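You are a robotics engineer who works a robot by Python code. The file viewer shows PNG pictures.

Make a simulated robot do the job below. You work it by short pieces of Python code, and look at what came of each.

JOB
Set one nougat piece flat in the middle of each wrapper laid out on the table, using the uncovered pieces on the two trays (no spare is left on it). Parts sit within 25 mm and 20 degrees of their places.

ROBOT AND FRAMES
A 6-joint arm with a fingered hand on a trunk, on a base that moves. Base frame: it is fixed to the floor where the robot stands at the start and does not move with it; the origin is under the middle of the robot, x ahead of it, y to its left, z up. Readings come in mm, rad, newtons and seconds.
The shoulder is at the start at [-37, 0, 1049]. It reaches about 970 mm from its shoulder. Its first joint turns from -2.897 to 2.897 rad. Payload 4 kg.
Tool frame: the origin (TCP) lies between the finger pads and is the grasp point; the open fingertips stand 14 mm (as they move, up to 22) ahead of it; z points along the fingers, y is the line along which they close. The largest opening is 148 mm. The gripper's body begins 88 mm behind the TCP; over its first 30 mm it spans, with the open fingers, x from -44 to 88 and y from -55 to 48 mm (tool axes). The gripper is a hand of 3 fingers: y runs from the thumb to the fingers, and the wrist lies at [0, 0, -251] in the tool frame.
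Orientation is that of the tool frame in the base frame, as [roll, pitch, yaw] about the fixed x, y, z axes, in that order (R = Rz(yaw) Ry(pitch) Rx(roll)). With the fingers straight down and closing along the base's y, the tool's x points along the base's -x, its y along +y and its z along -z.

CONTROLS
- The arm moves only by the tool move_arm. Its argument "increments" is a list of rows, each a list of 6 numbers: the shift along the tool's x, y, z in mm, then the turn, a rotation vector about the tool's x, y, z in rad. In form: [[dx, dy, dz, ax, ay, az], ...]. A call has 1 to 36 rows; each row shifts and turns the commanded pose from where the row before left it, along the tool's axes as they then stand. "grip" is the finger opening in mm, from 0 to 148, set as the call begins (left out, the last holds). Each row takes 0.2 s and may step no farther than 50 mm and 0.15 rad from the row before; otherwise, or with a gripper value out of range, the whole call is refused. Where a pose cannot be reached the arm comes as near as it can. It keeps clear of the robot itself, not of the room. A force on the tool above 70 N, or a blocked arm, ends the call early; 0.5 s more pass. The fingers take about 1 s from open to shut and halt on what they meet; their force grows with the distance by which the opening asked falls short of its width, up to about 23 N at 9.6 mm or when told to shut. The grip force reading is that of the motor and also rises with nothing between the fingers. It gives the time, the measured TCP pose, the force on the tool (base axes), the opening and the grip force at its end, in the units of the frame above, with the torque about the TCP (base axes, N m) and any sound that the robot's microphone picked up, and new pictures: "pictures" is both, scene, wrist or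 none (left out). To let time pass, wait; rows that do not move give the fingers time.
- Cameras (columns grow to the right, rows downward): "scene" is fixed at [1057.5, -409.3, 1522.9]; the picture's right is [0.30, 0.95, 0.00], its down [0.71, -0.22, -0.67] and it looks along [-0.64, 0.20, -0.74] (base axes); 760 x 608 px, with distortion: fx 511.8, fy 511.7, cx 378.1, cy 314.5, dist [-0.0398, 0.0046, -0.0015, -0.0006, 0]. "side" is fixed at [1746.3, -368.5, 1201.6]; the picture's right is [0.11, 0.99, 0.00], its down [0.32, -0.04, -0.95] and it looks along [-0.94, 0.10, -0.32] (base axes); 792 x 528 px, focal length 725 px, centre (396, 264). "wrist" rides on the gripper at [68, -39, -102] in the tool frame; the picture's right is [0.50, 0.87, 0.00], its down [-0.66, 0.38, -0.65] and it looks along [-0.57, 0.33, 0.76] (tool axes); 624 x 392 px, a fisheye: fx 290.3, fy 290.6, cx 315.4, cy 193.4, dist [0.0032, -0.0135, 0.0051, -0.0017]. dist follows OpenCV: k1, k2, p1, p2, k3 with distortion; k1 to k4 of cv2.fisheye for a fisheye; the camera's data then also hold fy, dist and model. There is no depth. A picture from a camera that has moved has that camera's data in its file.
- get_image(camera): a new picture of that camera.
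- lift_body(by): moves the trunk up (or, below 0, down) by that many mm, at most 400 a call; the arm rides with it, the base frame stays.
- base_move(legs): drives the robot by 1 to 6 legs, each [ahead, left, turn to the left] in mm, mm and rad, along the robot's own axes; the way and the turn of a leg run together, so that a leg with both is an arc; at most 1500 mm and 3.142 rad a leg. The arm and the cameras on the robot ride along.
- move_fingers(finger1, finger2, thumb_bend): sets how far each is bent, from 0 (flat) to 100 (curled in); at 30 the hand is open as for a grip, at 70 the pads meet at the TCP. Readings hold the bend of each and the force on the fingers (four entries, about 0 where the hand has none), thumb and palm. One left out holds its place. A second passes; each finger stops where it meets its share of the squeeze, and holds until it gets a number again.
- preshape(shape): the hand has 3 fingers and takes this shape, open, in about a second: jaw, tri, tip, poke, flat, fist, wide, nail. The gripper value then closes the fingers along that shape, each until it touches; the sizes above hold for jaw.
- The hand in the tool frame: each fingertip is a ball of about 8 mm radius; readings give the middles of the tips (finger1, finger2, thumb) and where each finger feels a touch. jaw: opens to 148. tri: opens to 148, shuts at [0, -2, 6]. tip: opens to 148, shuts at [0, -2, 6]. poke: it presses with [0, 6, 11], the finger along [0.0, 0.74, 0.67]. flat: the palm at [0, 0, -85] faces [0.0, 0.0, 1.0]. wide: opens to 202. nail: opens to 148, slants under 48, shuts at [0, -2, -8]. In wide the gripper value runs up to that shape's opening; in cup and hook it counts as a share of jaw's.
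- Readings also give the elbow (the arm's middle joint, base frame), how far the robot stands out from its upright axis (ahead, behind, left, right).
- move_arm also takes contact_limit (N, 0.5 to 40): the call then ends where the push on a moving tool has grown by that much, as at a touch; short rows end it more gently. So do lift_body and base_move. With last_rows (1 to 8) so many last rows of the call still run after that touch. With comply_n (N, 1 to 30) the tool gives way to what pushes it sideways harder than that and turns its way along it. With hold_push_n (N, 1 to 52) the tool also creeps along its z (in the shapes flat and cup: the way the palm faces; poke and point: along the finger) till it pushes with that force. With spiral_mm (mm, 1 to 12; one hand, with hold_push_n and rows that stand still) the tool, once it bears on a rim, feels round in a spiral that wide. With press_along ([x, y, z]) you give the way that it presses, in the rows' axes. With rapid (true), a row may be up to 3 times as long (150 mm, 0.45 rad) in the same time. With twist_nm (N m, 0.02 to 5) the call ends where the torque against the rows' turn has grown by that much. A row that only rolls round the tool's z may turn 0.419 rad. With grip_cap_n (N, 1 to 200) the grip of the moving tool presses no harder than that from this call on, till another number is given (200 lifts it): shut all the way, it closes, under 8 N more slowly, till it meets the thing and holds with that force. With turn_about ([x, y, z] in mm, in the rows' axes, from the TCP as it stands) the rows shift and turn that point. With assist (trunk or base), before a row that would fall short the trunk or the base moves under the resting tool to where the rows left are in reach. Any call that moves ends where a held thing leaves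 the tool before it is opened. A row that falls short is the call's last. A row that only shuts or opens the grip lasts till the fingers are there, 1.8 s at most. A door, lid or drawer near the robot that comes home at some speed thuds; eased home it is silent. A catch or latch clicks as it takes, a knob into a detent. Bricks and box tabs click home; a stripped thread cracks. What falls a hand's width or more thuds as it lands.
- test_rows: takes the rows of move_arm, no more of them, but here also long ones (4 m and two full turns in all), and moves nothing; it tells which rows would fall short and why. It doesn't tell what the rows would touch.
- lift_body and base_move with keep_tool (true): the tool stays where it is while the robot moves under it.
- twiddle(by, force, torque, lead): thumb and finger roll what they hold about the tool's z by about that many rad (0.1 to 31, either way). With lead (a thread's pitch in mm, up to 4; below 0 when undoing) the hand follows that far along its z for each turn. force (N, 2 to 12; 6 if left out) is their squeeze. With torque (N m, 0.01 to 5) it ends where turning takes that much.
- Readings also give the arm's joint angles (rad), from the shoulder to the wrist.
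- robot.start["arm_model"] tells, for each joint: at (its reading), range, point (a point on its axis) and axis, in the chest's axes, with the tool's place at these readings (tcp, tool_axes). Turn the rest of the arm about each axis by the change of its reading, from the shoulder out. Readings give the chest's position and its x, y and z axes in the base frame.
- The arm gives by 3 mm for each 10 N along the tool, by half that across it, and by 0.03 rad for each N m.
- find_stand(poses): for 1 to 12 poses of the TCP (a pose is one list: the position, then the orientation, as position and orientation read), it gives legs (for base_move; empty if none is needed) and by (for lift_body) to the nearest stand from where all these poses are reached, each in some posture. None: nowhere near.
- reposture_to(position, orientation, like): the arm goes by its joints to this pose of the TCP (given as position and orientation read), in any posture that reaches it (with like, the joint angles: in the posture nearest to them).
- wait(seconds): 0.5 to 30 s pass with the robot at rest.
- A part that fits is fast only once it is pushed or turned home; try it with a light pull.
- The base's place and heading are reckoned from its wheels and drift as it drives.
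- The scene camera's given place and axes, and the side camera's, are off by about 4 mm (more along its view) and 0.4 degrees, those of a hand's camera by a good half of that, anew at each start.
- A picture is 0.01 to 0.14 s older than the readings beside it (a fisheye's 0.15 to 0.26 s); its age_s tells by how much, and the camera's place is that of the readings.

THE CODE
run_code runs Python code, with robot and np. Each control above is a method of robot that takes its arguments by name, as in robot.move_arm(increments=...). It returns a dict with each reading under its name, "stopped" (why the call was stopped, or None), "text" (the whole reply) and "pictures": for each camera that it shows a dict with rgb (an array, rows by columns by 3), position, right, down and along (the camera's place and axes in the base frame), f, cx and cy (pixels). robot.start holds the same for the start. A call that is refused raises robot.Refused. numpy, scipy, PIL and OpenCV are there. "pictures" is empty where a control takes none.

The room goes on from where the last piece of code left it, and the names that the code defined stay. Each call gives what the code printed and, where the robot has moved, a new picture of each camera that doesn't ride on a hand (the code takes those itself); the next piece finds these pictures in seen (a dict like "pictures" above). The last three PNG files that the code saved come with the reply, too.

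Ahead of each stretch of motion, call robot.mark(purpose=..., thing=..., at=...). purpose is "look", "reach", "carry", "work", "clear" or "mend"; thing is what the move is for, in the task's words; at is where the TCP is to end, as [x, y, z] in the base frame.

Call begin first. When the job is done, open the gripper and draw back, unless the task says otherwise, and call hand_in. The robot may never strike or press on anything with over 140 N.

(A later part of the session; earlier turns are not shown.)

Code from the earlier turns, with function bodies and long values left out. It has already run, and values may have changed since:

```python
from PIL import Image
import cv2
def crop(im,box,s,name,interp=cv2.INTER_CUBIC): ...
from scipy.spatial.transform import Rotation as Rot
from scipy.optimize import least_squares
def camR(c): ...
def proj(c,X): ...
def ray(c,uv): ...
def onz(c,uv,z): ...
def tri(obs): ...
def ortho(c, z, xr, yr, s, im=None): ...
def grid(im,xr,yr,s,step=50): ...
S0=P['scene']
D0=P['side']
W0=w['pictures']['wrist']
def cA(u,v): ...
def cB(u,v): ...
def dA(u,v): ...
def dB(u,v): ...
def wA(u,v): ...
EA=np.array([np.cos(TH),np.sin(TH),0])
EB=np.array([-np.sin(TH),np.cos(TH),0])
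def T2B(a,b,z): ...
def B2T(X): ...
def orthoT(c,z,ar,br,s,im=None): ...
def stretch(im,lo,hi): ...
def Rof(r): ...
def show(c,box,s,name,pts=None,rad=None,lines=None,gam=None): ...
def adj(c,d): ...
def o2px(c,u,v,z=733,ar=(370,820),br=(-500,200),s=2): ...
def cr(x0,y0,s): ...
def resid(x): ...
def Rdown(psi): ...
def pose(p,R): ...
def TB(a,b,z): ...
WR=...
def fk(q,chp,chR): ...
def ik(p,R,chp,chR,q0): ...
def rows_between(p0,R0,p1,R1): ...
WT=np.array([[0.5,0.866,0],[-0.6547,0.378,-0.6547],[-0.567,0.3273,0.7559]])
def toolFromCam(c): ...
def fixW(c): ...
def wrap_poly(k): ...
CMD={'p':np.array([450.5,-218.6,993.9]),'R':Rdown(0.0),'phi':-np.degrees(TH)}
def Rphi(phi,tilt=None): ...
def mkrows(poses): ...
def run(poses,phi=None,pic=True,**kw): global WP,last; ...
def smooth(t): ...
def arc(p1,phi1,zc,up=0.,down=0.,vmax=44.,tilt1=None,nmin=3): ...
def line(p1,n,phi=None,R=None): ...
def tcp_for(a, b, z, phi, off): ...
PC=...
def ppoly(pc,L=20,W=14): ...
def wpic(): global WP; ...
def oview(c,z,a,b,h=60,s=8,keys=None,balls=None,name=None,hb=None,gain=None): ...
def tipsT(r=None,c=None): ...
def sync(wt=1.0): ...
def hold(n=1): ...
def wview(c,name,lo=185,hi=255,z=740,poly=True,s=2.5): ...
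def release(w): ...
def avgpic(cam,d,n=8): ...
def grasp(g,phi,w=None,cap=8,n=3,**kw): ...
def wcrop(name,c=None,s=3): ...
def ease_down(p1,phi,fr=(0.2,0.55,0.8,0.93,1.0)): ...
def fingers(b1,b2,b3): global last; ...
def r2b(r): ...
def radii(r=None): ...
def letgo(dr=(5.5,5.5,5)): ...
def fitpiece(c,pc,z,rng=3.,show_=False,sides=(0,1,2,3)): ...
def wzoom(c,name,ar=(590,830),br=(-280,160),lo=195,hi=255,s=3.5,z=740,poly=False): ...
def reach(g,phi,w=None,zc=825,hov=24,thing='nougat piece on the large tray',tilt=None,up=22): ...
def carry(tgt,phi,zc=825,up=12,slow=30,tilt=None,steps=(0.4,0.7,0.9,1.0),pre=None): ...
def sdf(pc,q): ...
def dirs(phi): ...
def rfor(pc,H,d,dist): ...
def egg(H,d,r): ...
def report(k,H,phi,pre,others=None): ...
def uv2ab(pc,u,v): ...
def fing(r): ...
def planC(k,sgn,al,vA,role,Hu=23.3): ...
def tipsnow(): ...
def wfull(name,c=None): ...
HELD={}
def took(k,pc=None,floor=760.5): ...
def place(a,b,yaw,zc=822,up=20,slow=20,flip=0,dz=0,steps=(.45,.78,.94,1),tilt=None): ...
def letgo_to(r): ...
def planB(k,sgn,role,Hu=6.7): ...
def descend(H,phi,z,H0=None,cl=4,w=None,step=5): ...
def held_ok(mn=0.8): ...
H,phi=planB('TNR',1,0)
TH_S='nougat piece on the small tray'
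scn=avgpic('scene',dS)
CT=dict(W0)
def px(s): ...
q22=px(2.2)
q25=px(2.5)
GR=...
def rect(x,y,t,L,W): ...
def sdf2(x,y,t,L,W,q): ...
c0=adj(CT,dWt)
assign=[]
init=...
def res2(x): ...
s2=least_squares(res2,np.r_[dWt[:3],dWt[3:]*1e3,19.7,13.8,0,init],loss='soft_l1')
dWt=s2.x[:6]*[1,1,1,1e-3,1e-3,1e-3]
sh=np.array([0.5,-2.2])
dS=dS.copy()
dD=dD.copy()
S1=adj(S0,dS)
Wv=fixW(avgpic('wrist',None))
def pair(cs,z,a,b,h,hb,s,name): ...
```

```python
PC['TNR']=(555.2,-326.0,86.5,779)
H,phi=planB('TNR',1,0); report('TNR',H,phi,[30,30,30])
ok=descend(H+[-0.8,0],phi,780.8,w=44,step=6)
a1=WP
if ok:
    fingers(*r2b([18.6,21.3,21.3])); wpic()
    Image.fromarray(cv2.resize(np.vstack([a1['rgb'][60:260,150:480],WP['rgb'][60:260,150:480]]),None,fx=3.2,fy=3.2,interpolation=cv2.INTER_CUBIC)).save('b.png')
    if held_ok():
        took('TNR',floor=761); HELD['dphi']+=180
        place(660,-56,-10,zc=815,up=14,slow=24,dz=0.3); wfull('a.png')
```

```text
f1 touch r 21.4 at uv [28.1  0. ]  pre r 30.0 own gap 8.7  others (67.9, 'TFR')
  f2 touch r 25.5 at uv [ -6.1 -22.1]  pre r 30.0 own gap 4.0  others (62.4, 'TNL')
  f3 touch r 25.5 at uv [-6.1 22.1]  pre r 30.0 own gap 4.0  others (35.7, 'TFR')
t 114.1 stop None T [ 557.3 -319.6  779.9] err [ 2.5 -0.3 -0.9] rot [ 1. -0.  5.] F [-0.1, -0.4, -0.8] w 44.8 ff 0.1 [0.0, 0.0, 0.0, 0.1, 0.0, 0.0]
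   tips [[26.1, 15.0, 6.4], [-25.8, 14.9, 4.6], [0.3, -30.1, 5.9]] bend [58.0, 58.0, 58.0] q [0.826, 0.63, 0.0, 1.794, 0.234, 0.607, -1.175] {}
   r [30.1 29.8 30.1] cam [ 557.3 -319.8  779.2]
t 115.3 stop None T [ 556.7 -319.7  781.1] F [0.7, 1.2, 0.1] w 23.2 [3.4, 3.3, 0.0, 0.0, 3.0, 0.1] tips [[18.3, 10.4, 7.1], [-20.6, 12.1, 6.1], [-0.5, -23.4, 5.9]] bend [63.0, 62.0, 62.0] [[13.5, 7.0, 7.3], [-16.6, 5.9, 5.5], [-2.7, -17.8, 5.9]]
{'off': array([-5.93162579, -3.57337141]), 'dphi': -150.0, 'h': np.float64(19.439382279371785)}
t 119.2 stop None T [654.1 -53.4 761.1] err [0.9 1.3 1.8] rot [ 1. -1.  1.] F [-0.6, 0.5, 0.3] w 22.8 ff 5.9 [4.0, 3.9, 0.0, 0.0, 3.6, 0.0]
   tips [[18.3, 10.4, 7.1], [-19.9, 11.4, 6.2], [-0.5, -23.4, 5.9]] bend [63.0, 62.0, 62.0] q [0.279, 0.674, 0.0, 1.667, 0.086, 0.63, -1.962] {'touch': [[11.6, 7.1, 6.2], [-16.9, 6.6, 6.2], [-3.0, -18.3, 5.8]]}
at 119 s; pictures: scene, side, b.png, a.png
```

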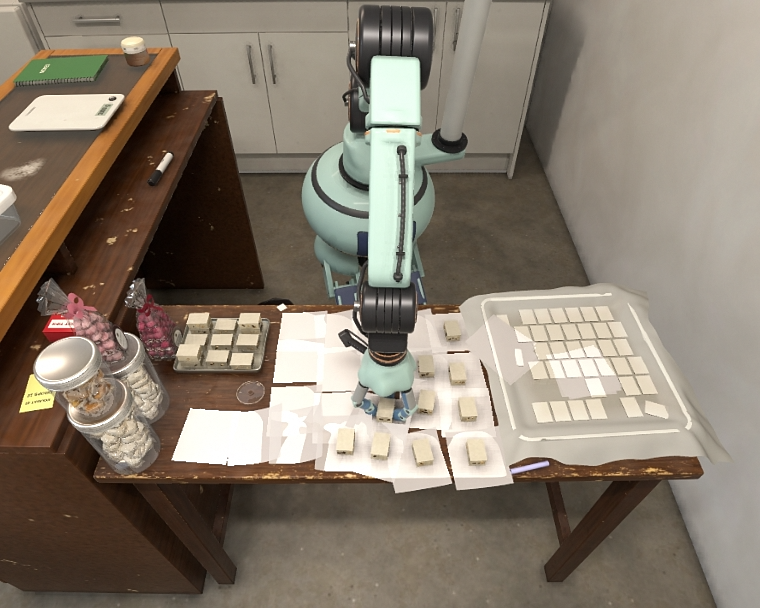

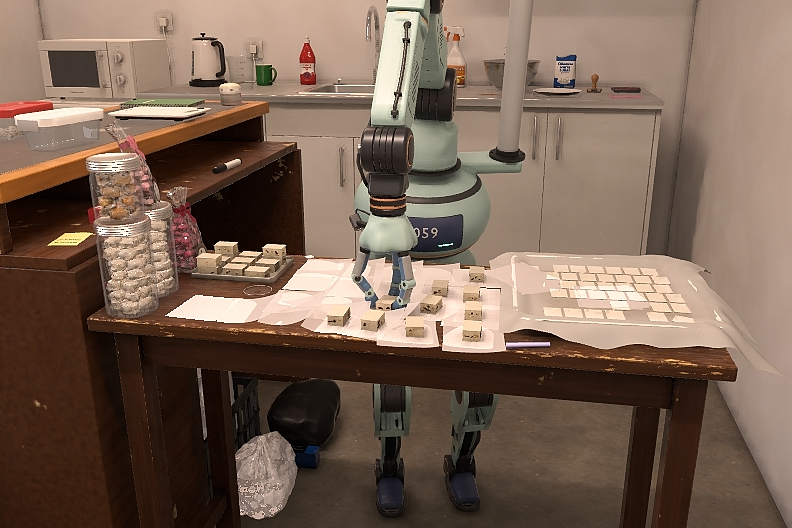

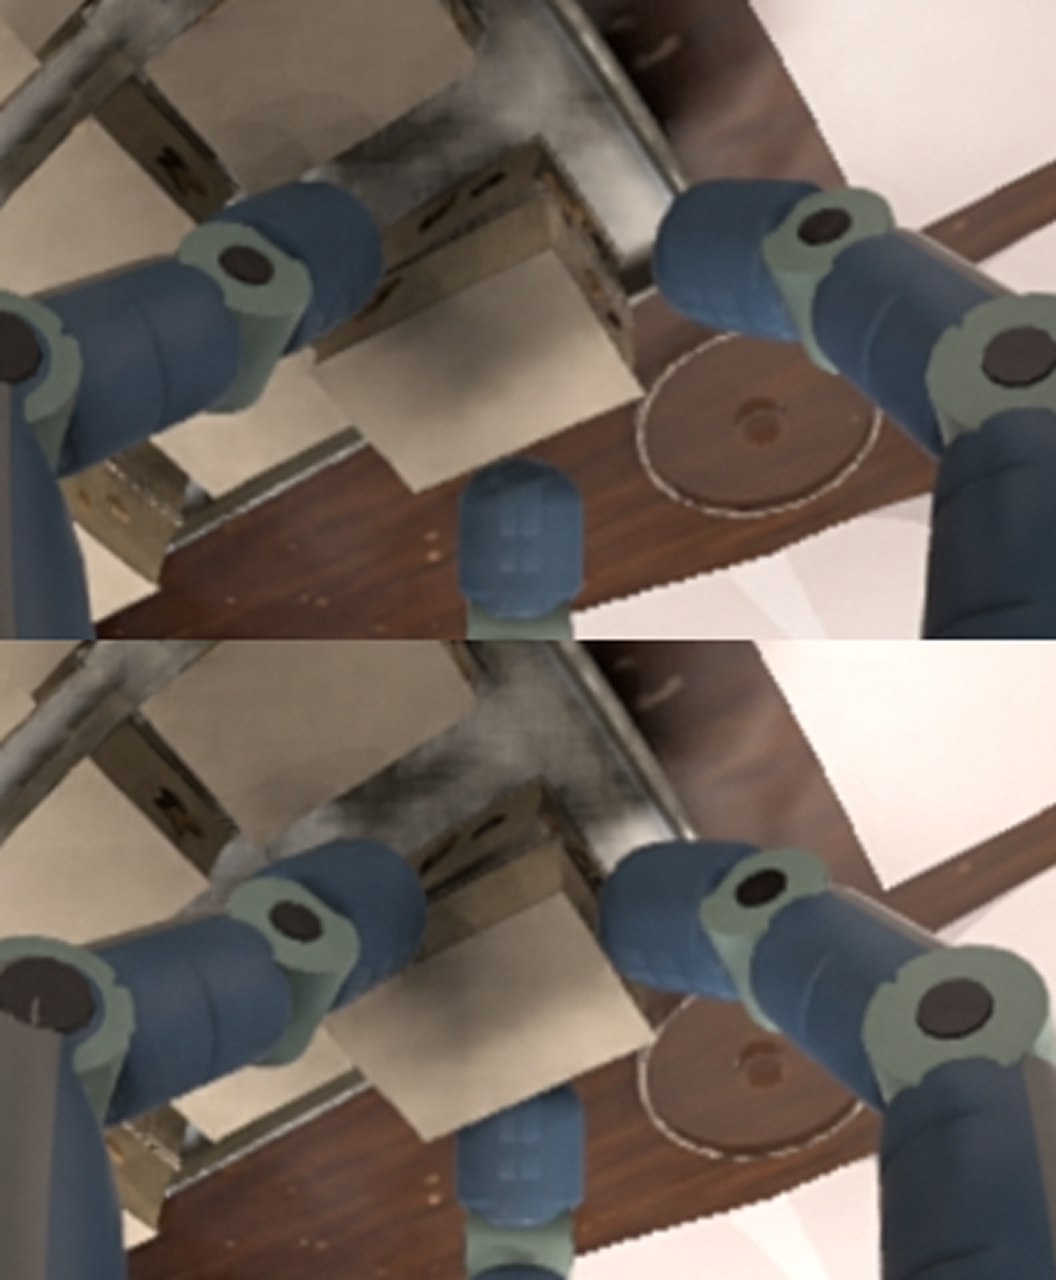

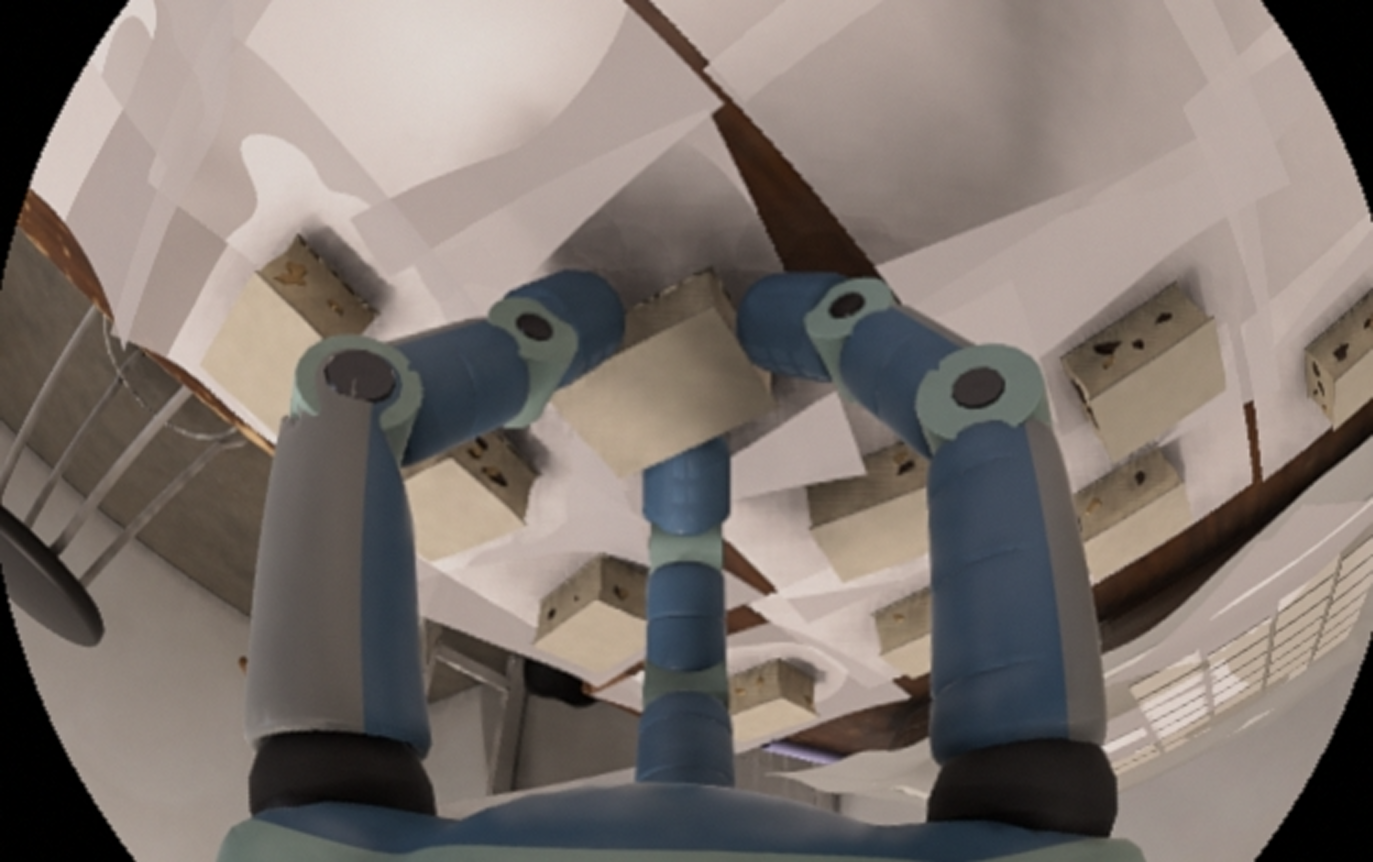

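```python
letgo((5.5,5.5,5.5))
CMD['R']=Rot.from_rotvec([-0.0007,0,0.0035]).as_matrix()@CMD['R']; CMD['p']=CMD['p']+1.3*EA+0.2*EB+[0,0,0.2]
H,phi=planB('TNL',1,0); print(H,phi)
reach(TB(*H,780.8),phi,zc=818,up=24,hov=24,thing=TH_S)
wfull('a.png'); Wv=fixW(avgpic('wrist',None,4))
oview(Wv,779,530,-410,70,7,balls=tipsT(c=WP),name='b.png',hb=80)
scn=avgpic('scene',dS); wview(scn,'c.png',lo=150)
```

```text
t 120.1 stop None T [654.  -53.4 761.2] F [0.3, 0.5, -0.4] w 34.4 [0.0, 0.0, 0.1, 0.0, 0.1, 0.1] tips [[23.5, 13.6, 6.5], [-25.2, 14.1, 5.8], [-0.2, -31.2, 5.4]] bend [60.0, 59.0, 58.0] None
[ 547.55846779 -418.00025512] -60.5
t 123.3 stop None T [ 547.3 -416.8  804.3] err [-0.3  1.2 -0.5] rot [-3. -2. -2.] F [0.1, 0.5, -0.2] w 34.3 ff 0.0 [0.0, 0.1, 0.0, 0.0, 0.0, 0.1]
   tips [[23.5, 13.6, 6.5], [-25.2, 14.1, 5.8], [0.2, -29.2, 6.2]] bend [60.0, 59.0, 58.0] q [0.991, 0.693, 0.0, 1.611, 0.223, 0.747, -1.36] {}
at 123 s; pictures: scene, side, a.png, b.png, c.png
```

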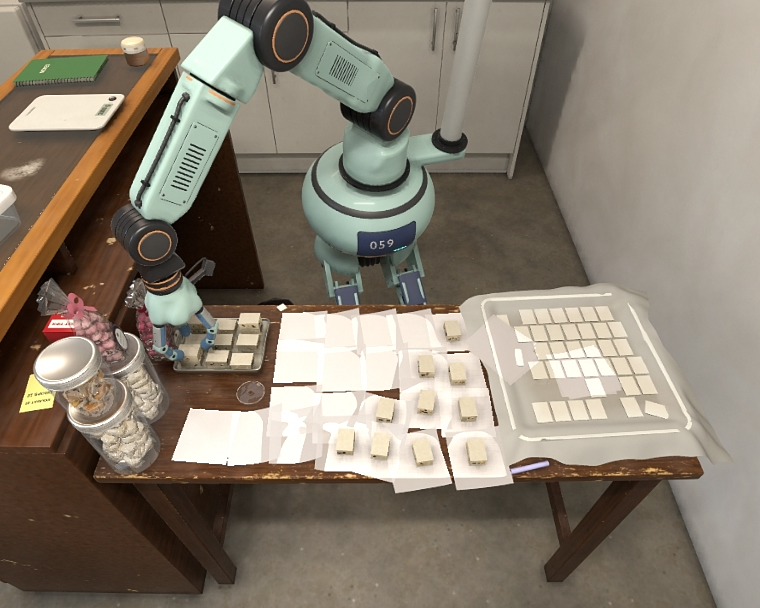

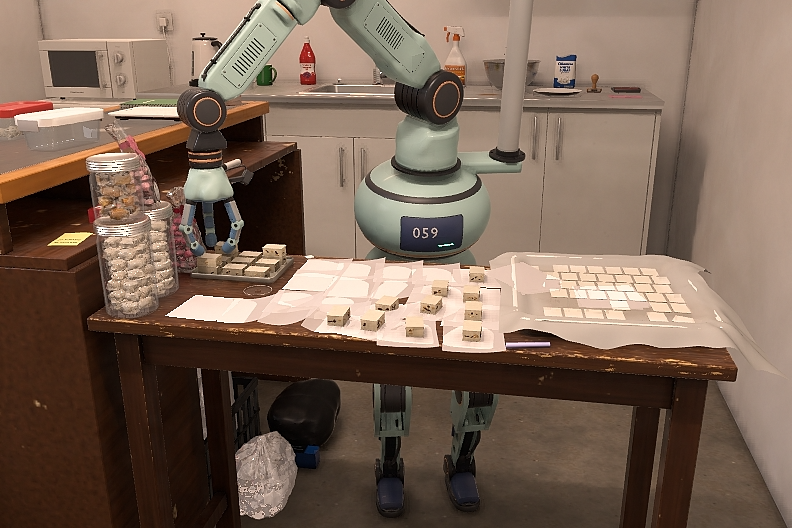

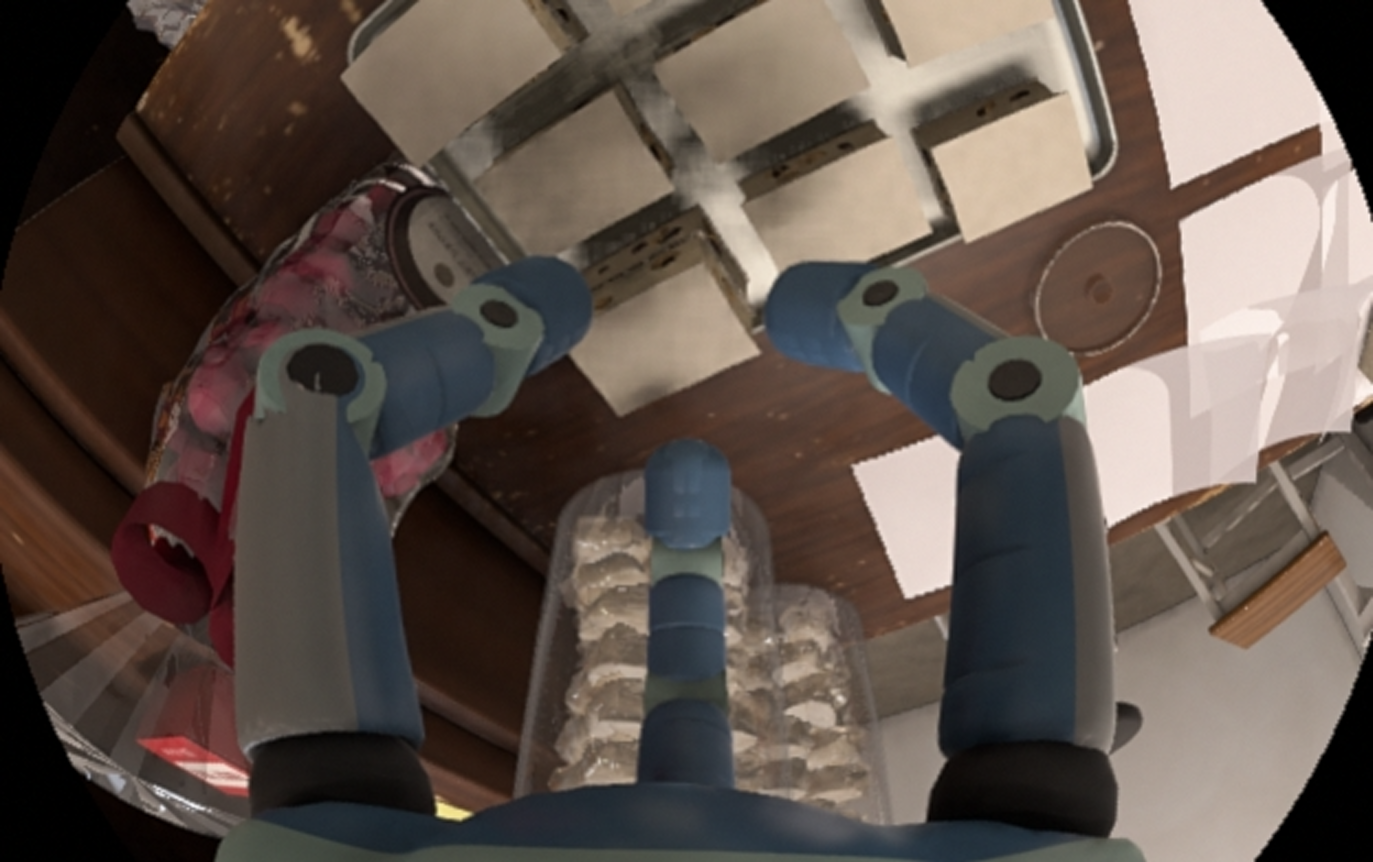

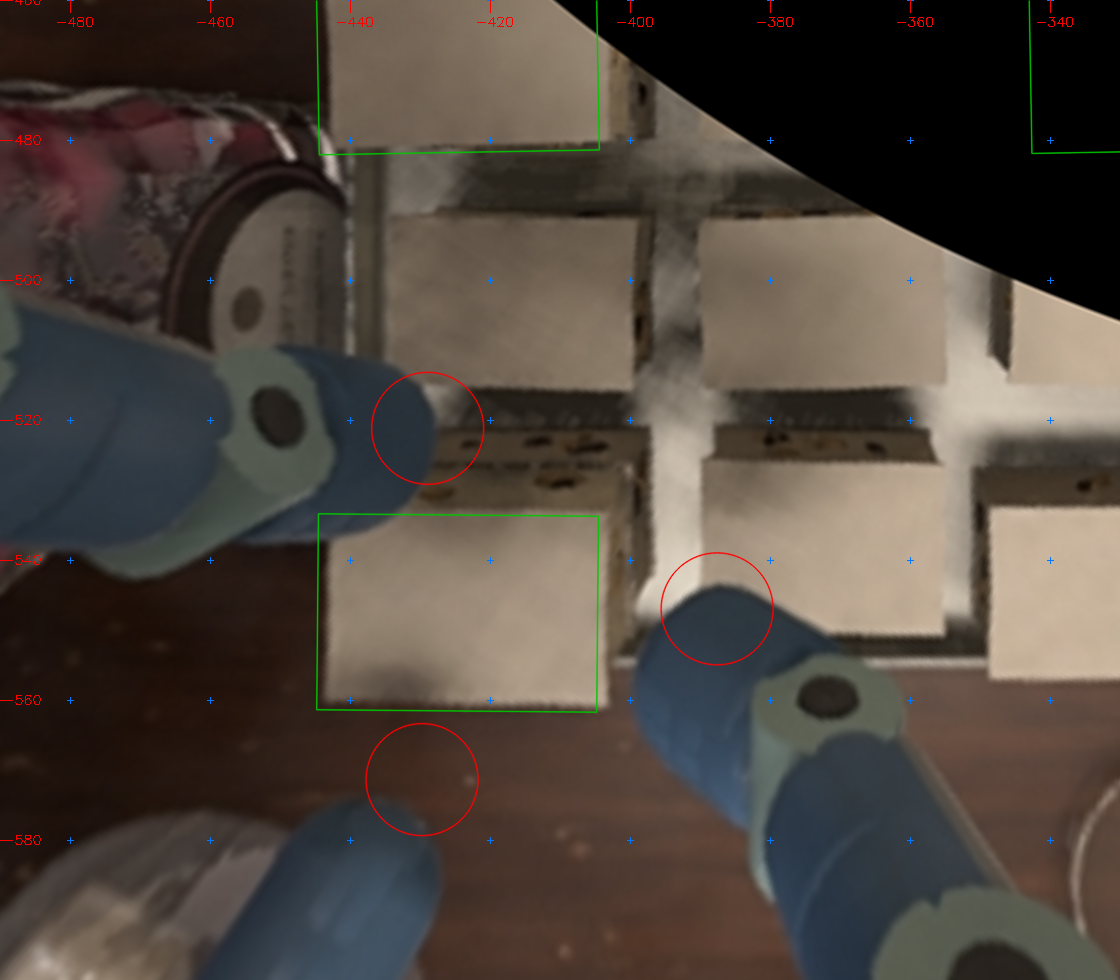

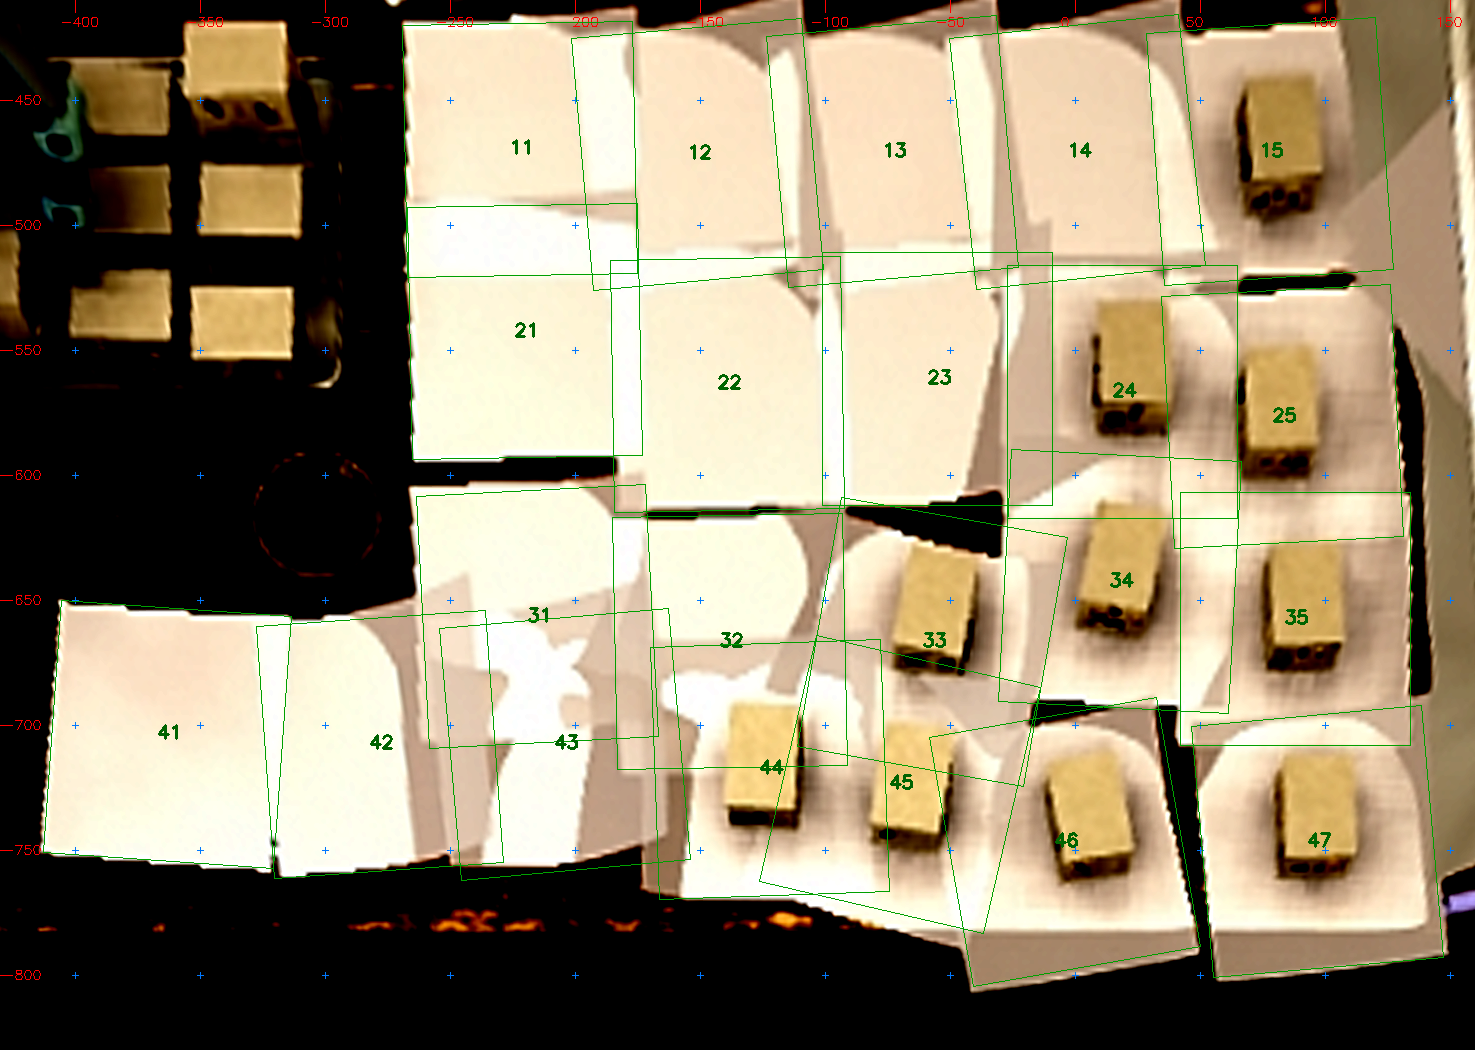

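```python
scn=avgpic('scene',dS)
wview(scn,'w.png',lo=150)
from PIL import Image
Image.fromarray(np.clip(scn['rgb'],0,255).astype(np.uint8)).resize((1520,1216),Image.LANCZOS).save('scn.png')
```

```text
at 123 s; pictures: w.png, scn.png
```

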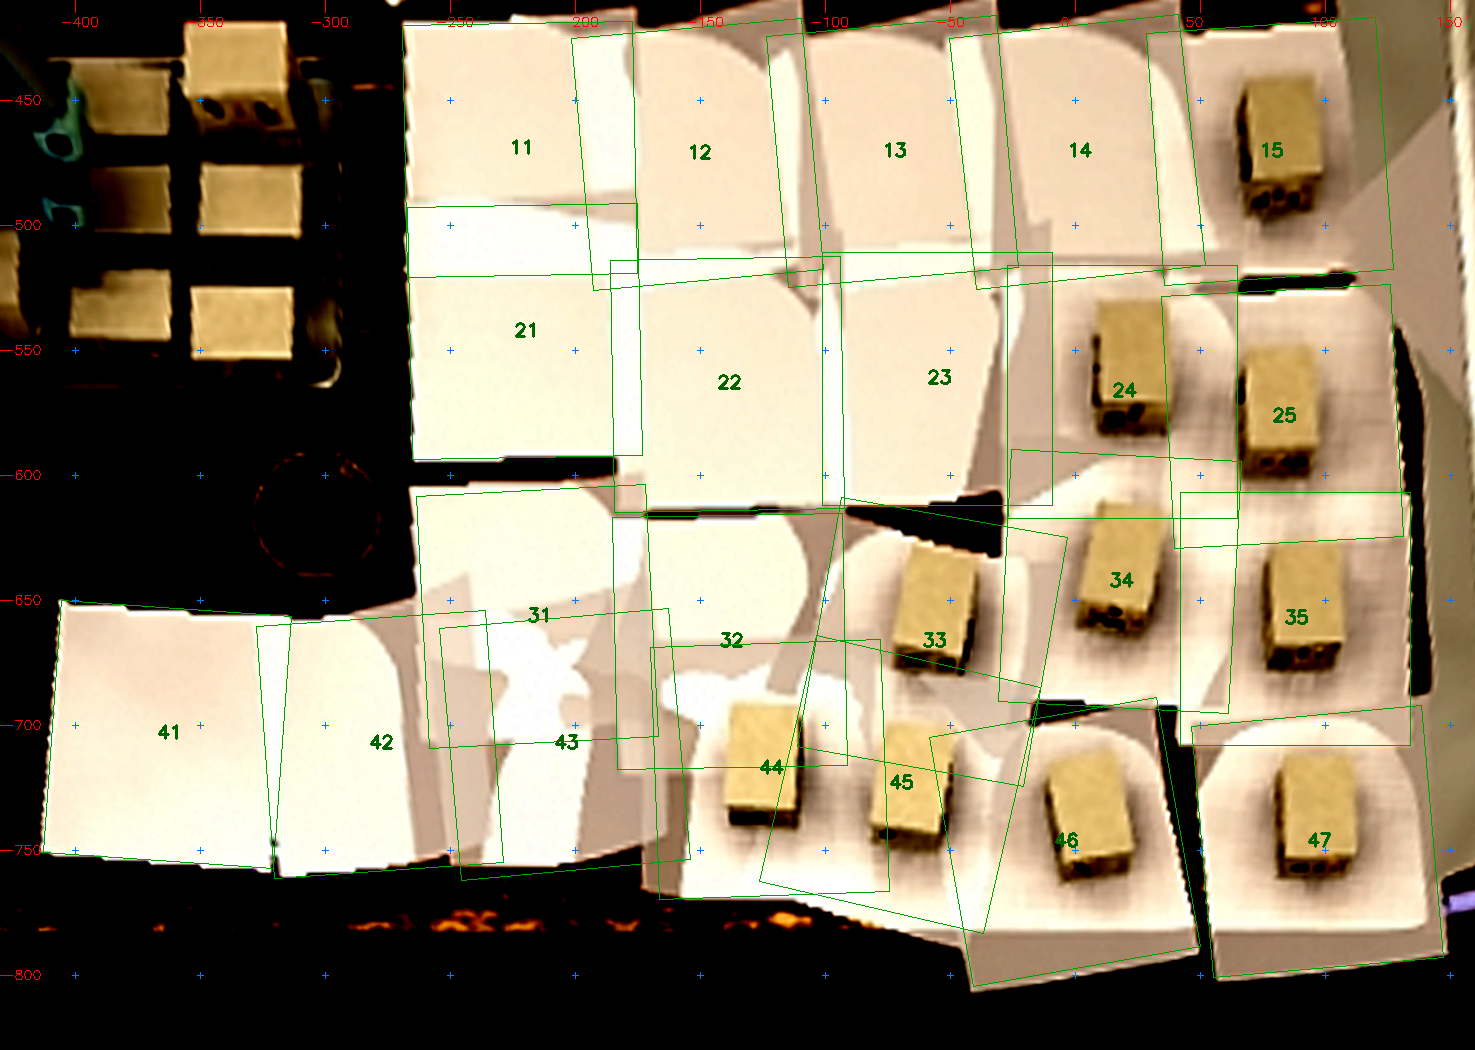

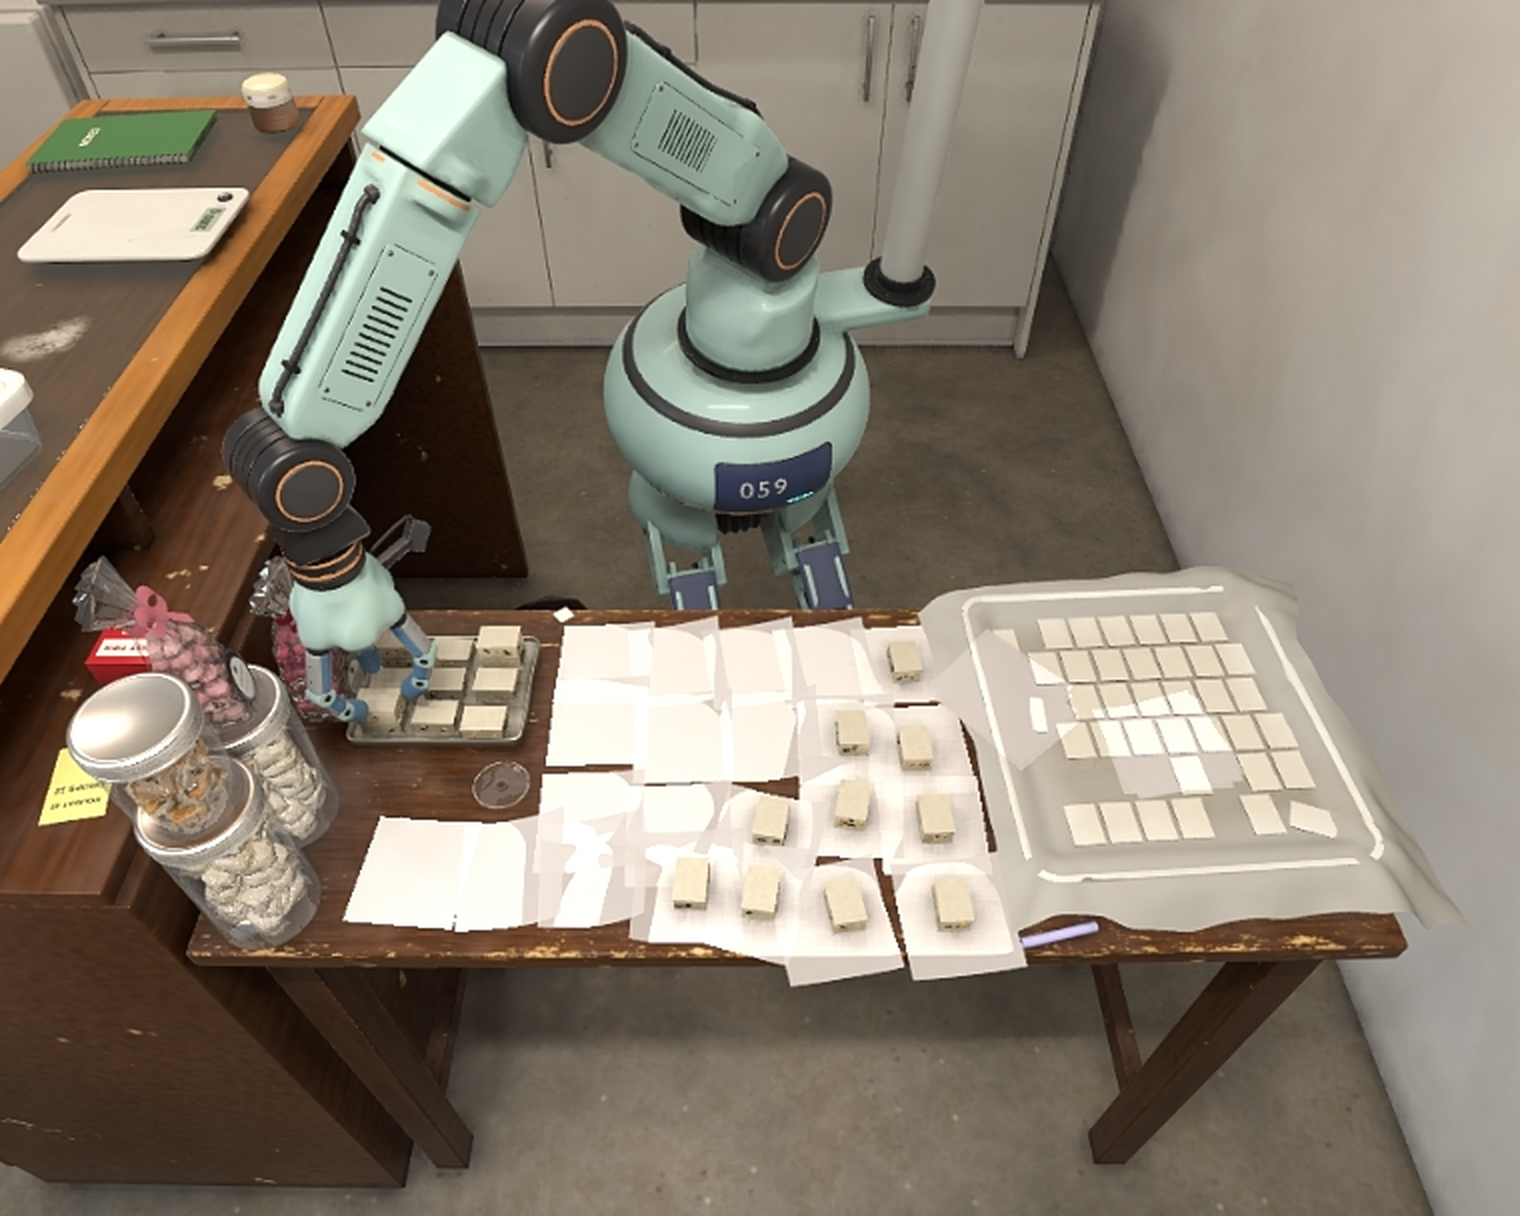

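```python
ok=descend(H,phi,780.8,w=44,step=6)
if ok:
    fingers(*r2b([18.6,21.3,21.3])); print(radii(), held_ok())
    wpic(); oview(fixW(WP),779,*PC['TNL'][:2],h=50,s=8,balls=tipsT(c=WP),name='o.png')
```

```text
t 124.7 stop None T [ 546.  -419.3  779.6] err [-1.6 -1.3 -1.2] rot [-3. -2. -0.] F [-0.4, -1.1, 0.0] w 43.3 ff 0.1 [0.0, 0.0, 0.0, 0.0, 0.1, 0.0]
   tips [[25.6, 14.8, 5.5], [-26.3, 15.2, 6.3], [0.2, -29.2, 6.2]] bend [58.0, 58.0, 58.0] q [0.988, 0.738, 0.0, 1.606, 0.232, 0.709, -1.368] {}
   r [29.6 30.4 29.2] cam [ 545.2 -417.6  780.2]
t 126.0 stop None T [ 546.  -419.2  779.8] F [0.6, -0.4, 0.1] w 22.6 [3.7, 3.8, 0.0, 0.0, 3.6, 0.1] tips [[18.0, 9.2, 6.2], [-21.1, 10.6, 6.1], [-0.4, -25.1, 6.4]] bend [63.0, 62.0, 62.0] [[12.5, 7.3, 5.6], [-18.0, 5.8, 6.3], [-2.9, -18.2, 6.4]]
[20.21484603 23.61292019 25.10318705] True
at 126 s; pictures: scene, side, o.png
```

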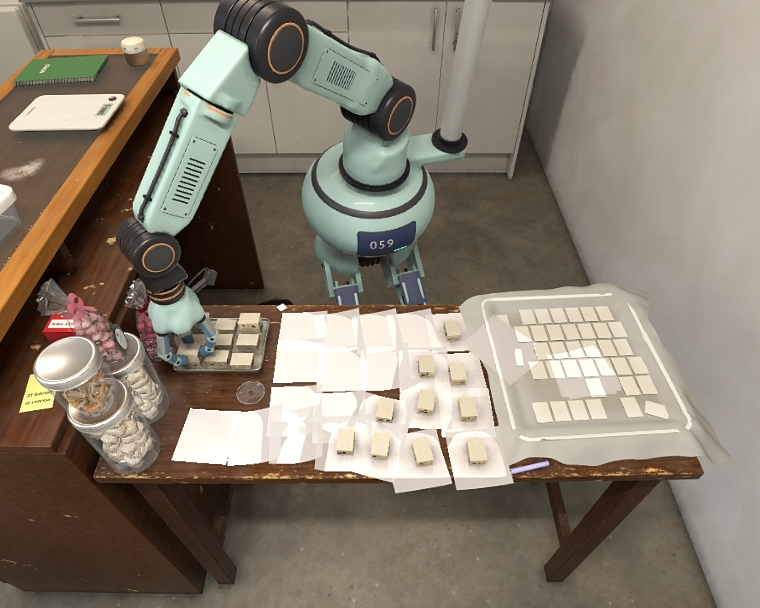

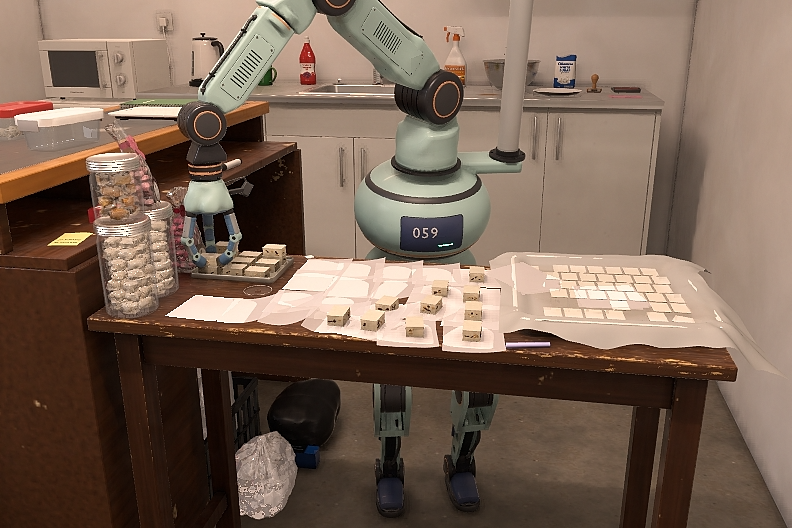

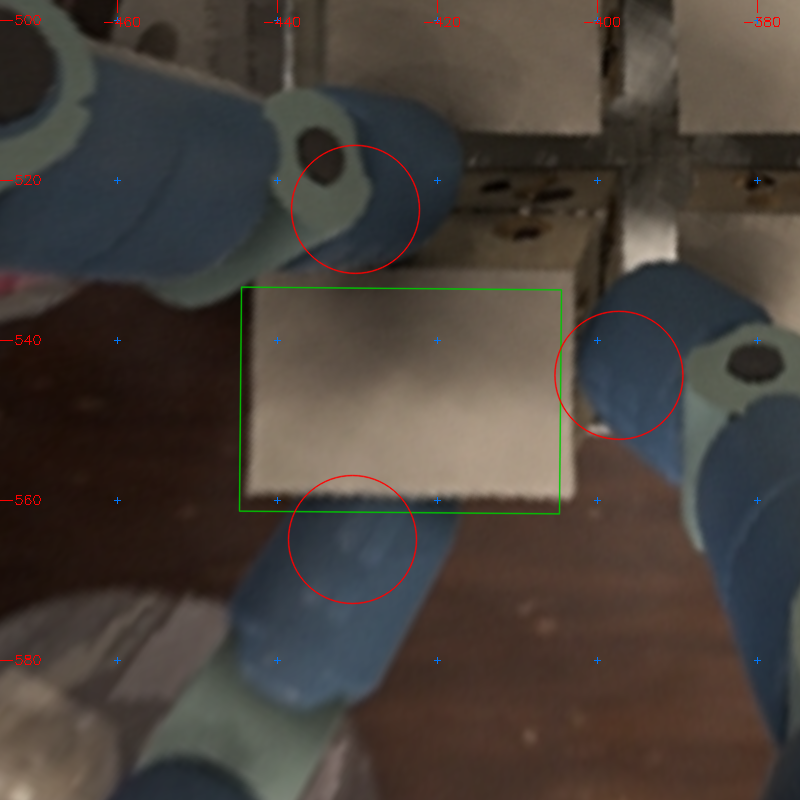

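```python
took('TNL',pc=(545.6,-423.6,89.8,779),floor=761); HELD['dphi']+=180
place(662.5,-139,1,zc=815,up=14,slow=24,dz=0.3)
print(radii(),held_ok())
scn=avgpic('scene',dS); oview(scn,758,665,-138,h=70,s=6,keys=[],name='o.png'); wfull('wf.png')
```

```text
{'off': array([-4.31550458, -3.21466303]), 'dphi': np.float64(-150.3), 'h': np.float64(19.322641579361402)}
t 130.0 stop None T [ 659.5 -137.5  759.5] err [2.3 1.  0.3] rot [ 4. -1.  2.] F [0.1, 0.1, 0.6] w 22.4 ff 4.9 [3.7, 3.7, 0.0, 0.0, 3.6, 0.1]
   tips [[17.3, 10.1, 6.2], [-21.1, 10.6, 6.1], [-0.4, -25.1, 6.4]] bend [64.0, 62.0, 62.0] q [0.435, 0.7, 0.0, 1.628, 0.131, 0.653, -2.335] {'touch': [[12.7, 5.1, 5.9], [-18.4, 5.6, 5.7], [-2.9, -19.7, 5.7]]}
[20.03247364 23.61292019 25.10318705] True
at 130 s; pictures: scene, side, o.png, wf.png
```

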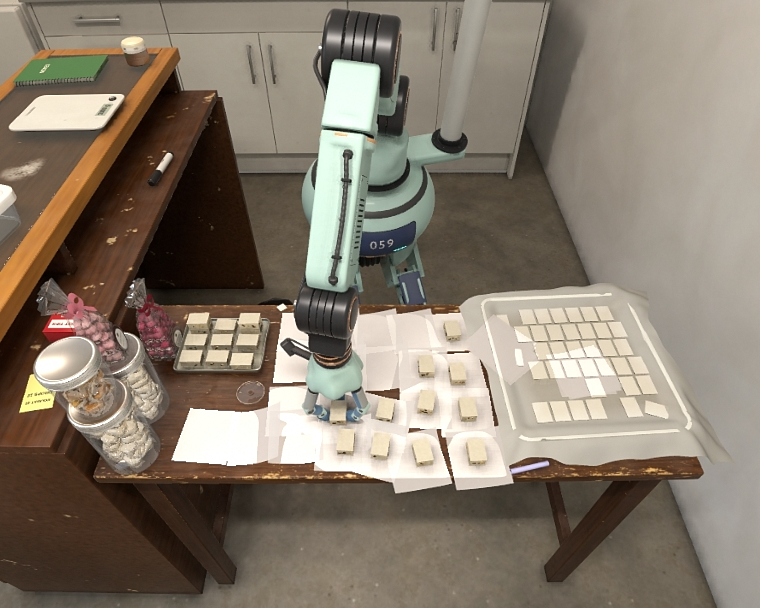

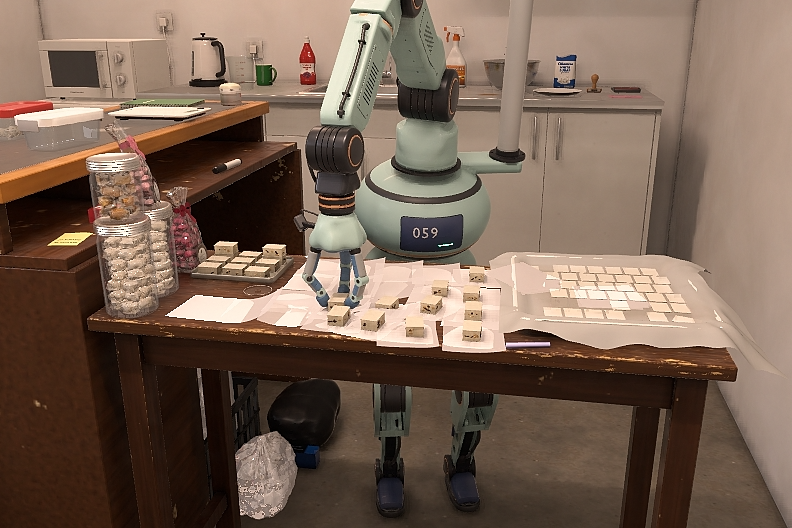

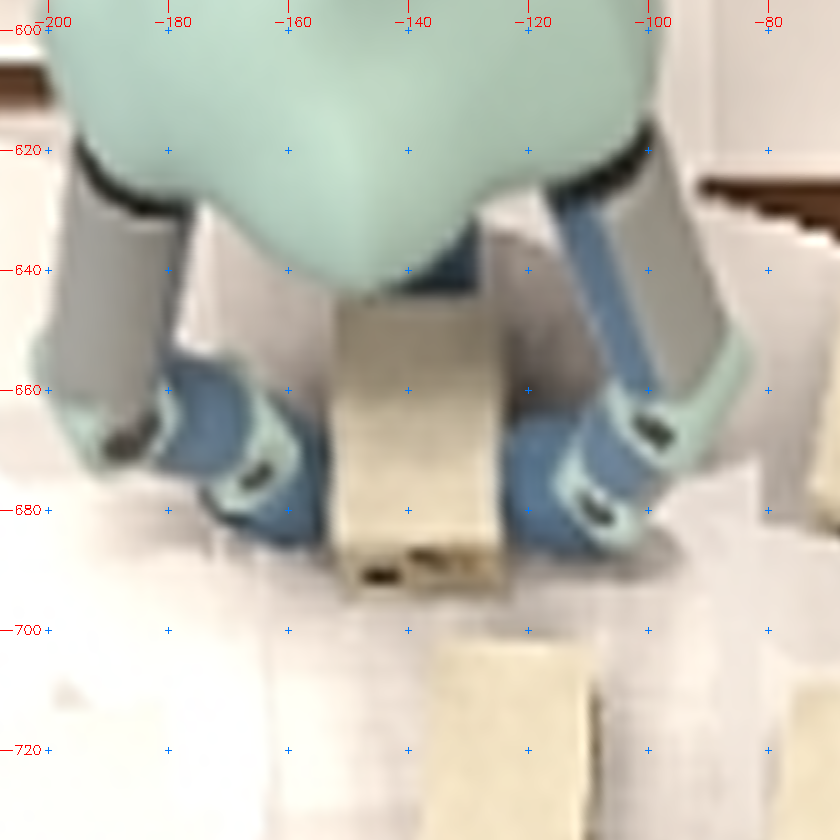

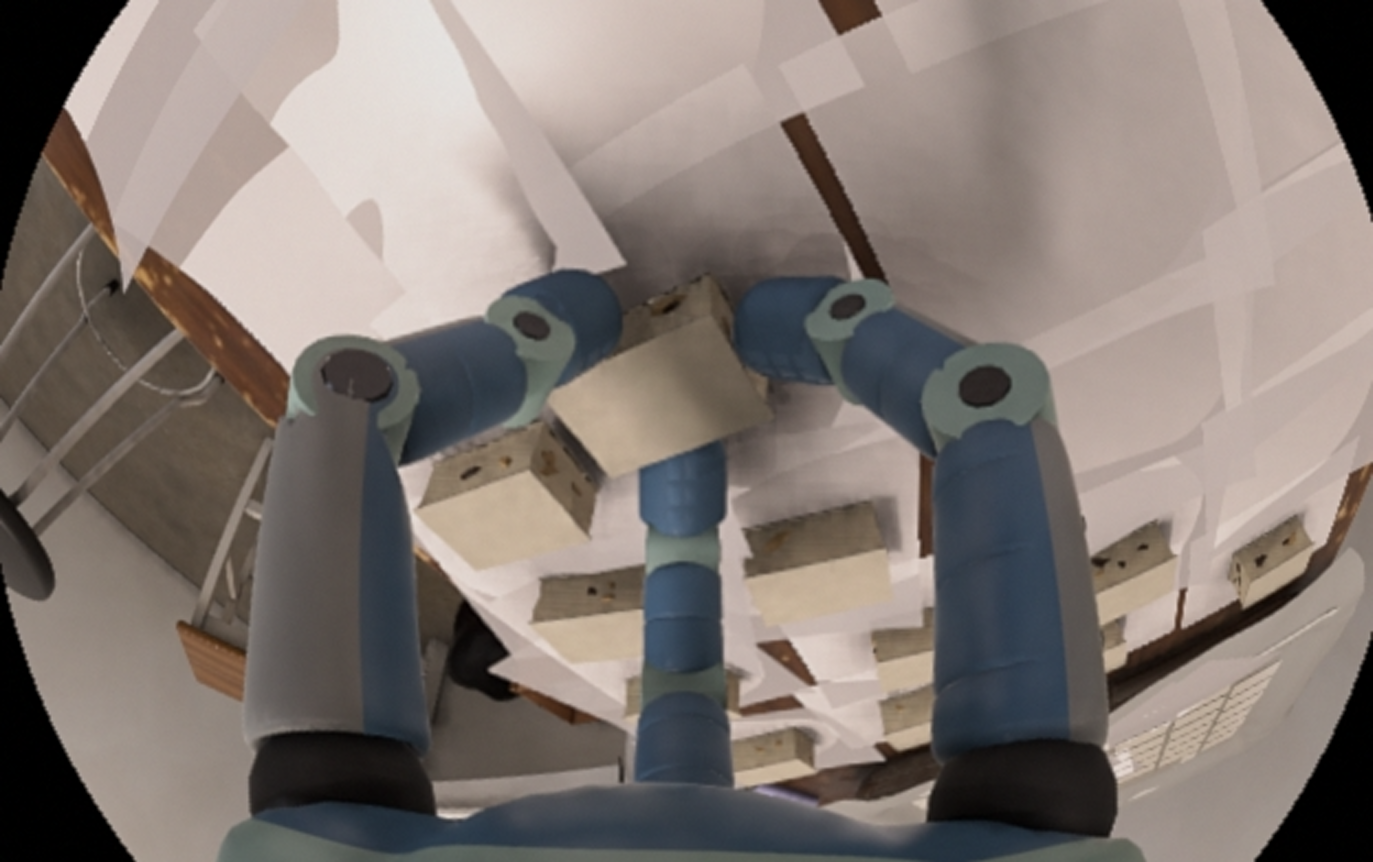

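```python
letgo((5,5,4.5)); print(radii())
scn=avgpic('scene',dS)
for k in PC:
    print(k,PC[k],fitpiece(scn,PC[k],PC[k][3],rng=3.))
oview(scn,761,508,-372,h=85,hb=100,s=6,name='o.png')
oview(scn,779,470,-372,h=45,hb=100,s=6,name='o2.png')
wpic(); wfull('wf.png')
```

```text
t 131.0 stop None T [ 659.4 -137.6  759.5] F [-0.4, -0.2, 0.0] w 34.4 [0.1, 0.0, 0.1, 0.0, 0.0, 0.0] tips [[23.1, 13.4, 5.9], [-27.1, 15.1, 6.2], [-0.3, -30.4, 5.4]] bend [60.0, 58.0, 57.0] None
[26.70524293 31.02289477 30.40148023]
TFL (np.float64(467.7), np.float64(-424.7), np.float64(91.0), 779) (np.float64(468.0), np.float64(-424.7), np.float64(91.0), 779)
TFR (np.float64(467.5), np.float64(-322.9), np.float64(91.0), 779) (np.float64(467.5), np.float64(-322.9), np.float64(91.0), 779)
FL (np.float64(468.0), np.float64(-424.7), 90, 761) (np.float64(471.0), np.float64(-424.0), np.float64(85.0), 761)
FC (np.float64(469.1), np.float64(-374.0), np.float64(88.5), 761) (np.float64(469.1), np.float64(-374.0), np.float64(88.5), 761)
FR (np.float64(468.0), np.float64(-323.2), 90, 761) (np.float64(471.6), np.float64(-326.8), np.float64(97.5), 761)
ML (np.float64(506.5), np.float64(-424.7), np.float64(90.0), 761) (np.float64(507.2), np.float64(-424.7), np.float64(90.0), 761)
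MC (np.float64(507.1), np.float64(-373.7), np.float64(91.0), 761) (np.float64(507.1), np.float64(-373.7), np.float64(91.0), 761)
MR (np.float64(507.2), np.float64(-322.9), np.float64(89.0), 761) (np.float64(507.2), np.float64(-322.9), np.float64(89.0), 761)
NL (np.float64(548.0), np.float64(-424.7), 90, 761) (np.float64(547.6), np.float64(-424.7), np.float64(91.0), 761)
NC (np.float64(547.5), np.float64(-374.2), np.float64(90.0), 761) (np.float64(547.5), np.float64(-373.4), np.float64(89.0), 761)
NR (555, -325.7, 87, 761) (np.float64(554.7), np.float64(-326.4), np.float64(90.0), 761)
at 131 s; pictures: scene, side, o.png, o2.png, wf.png
```

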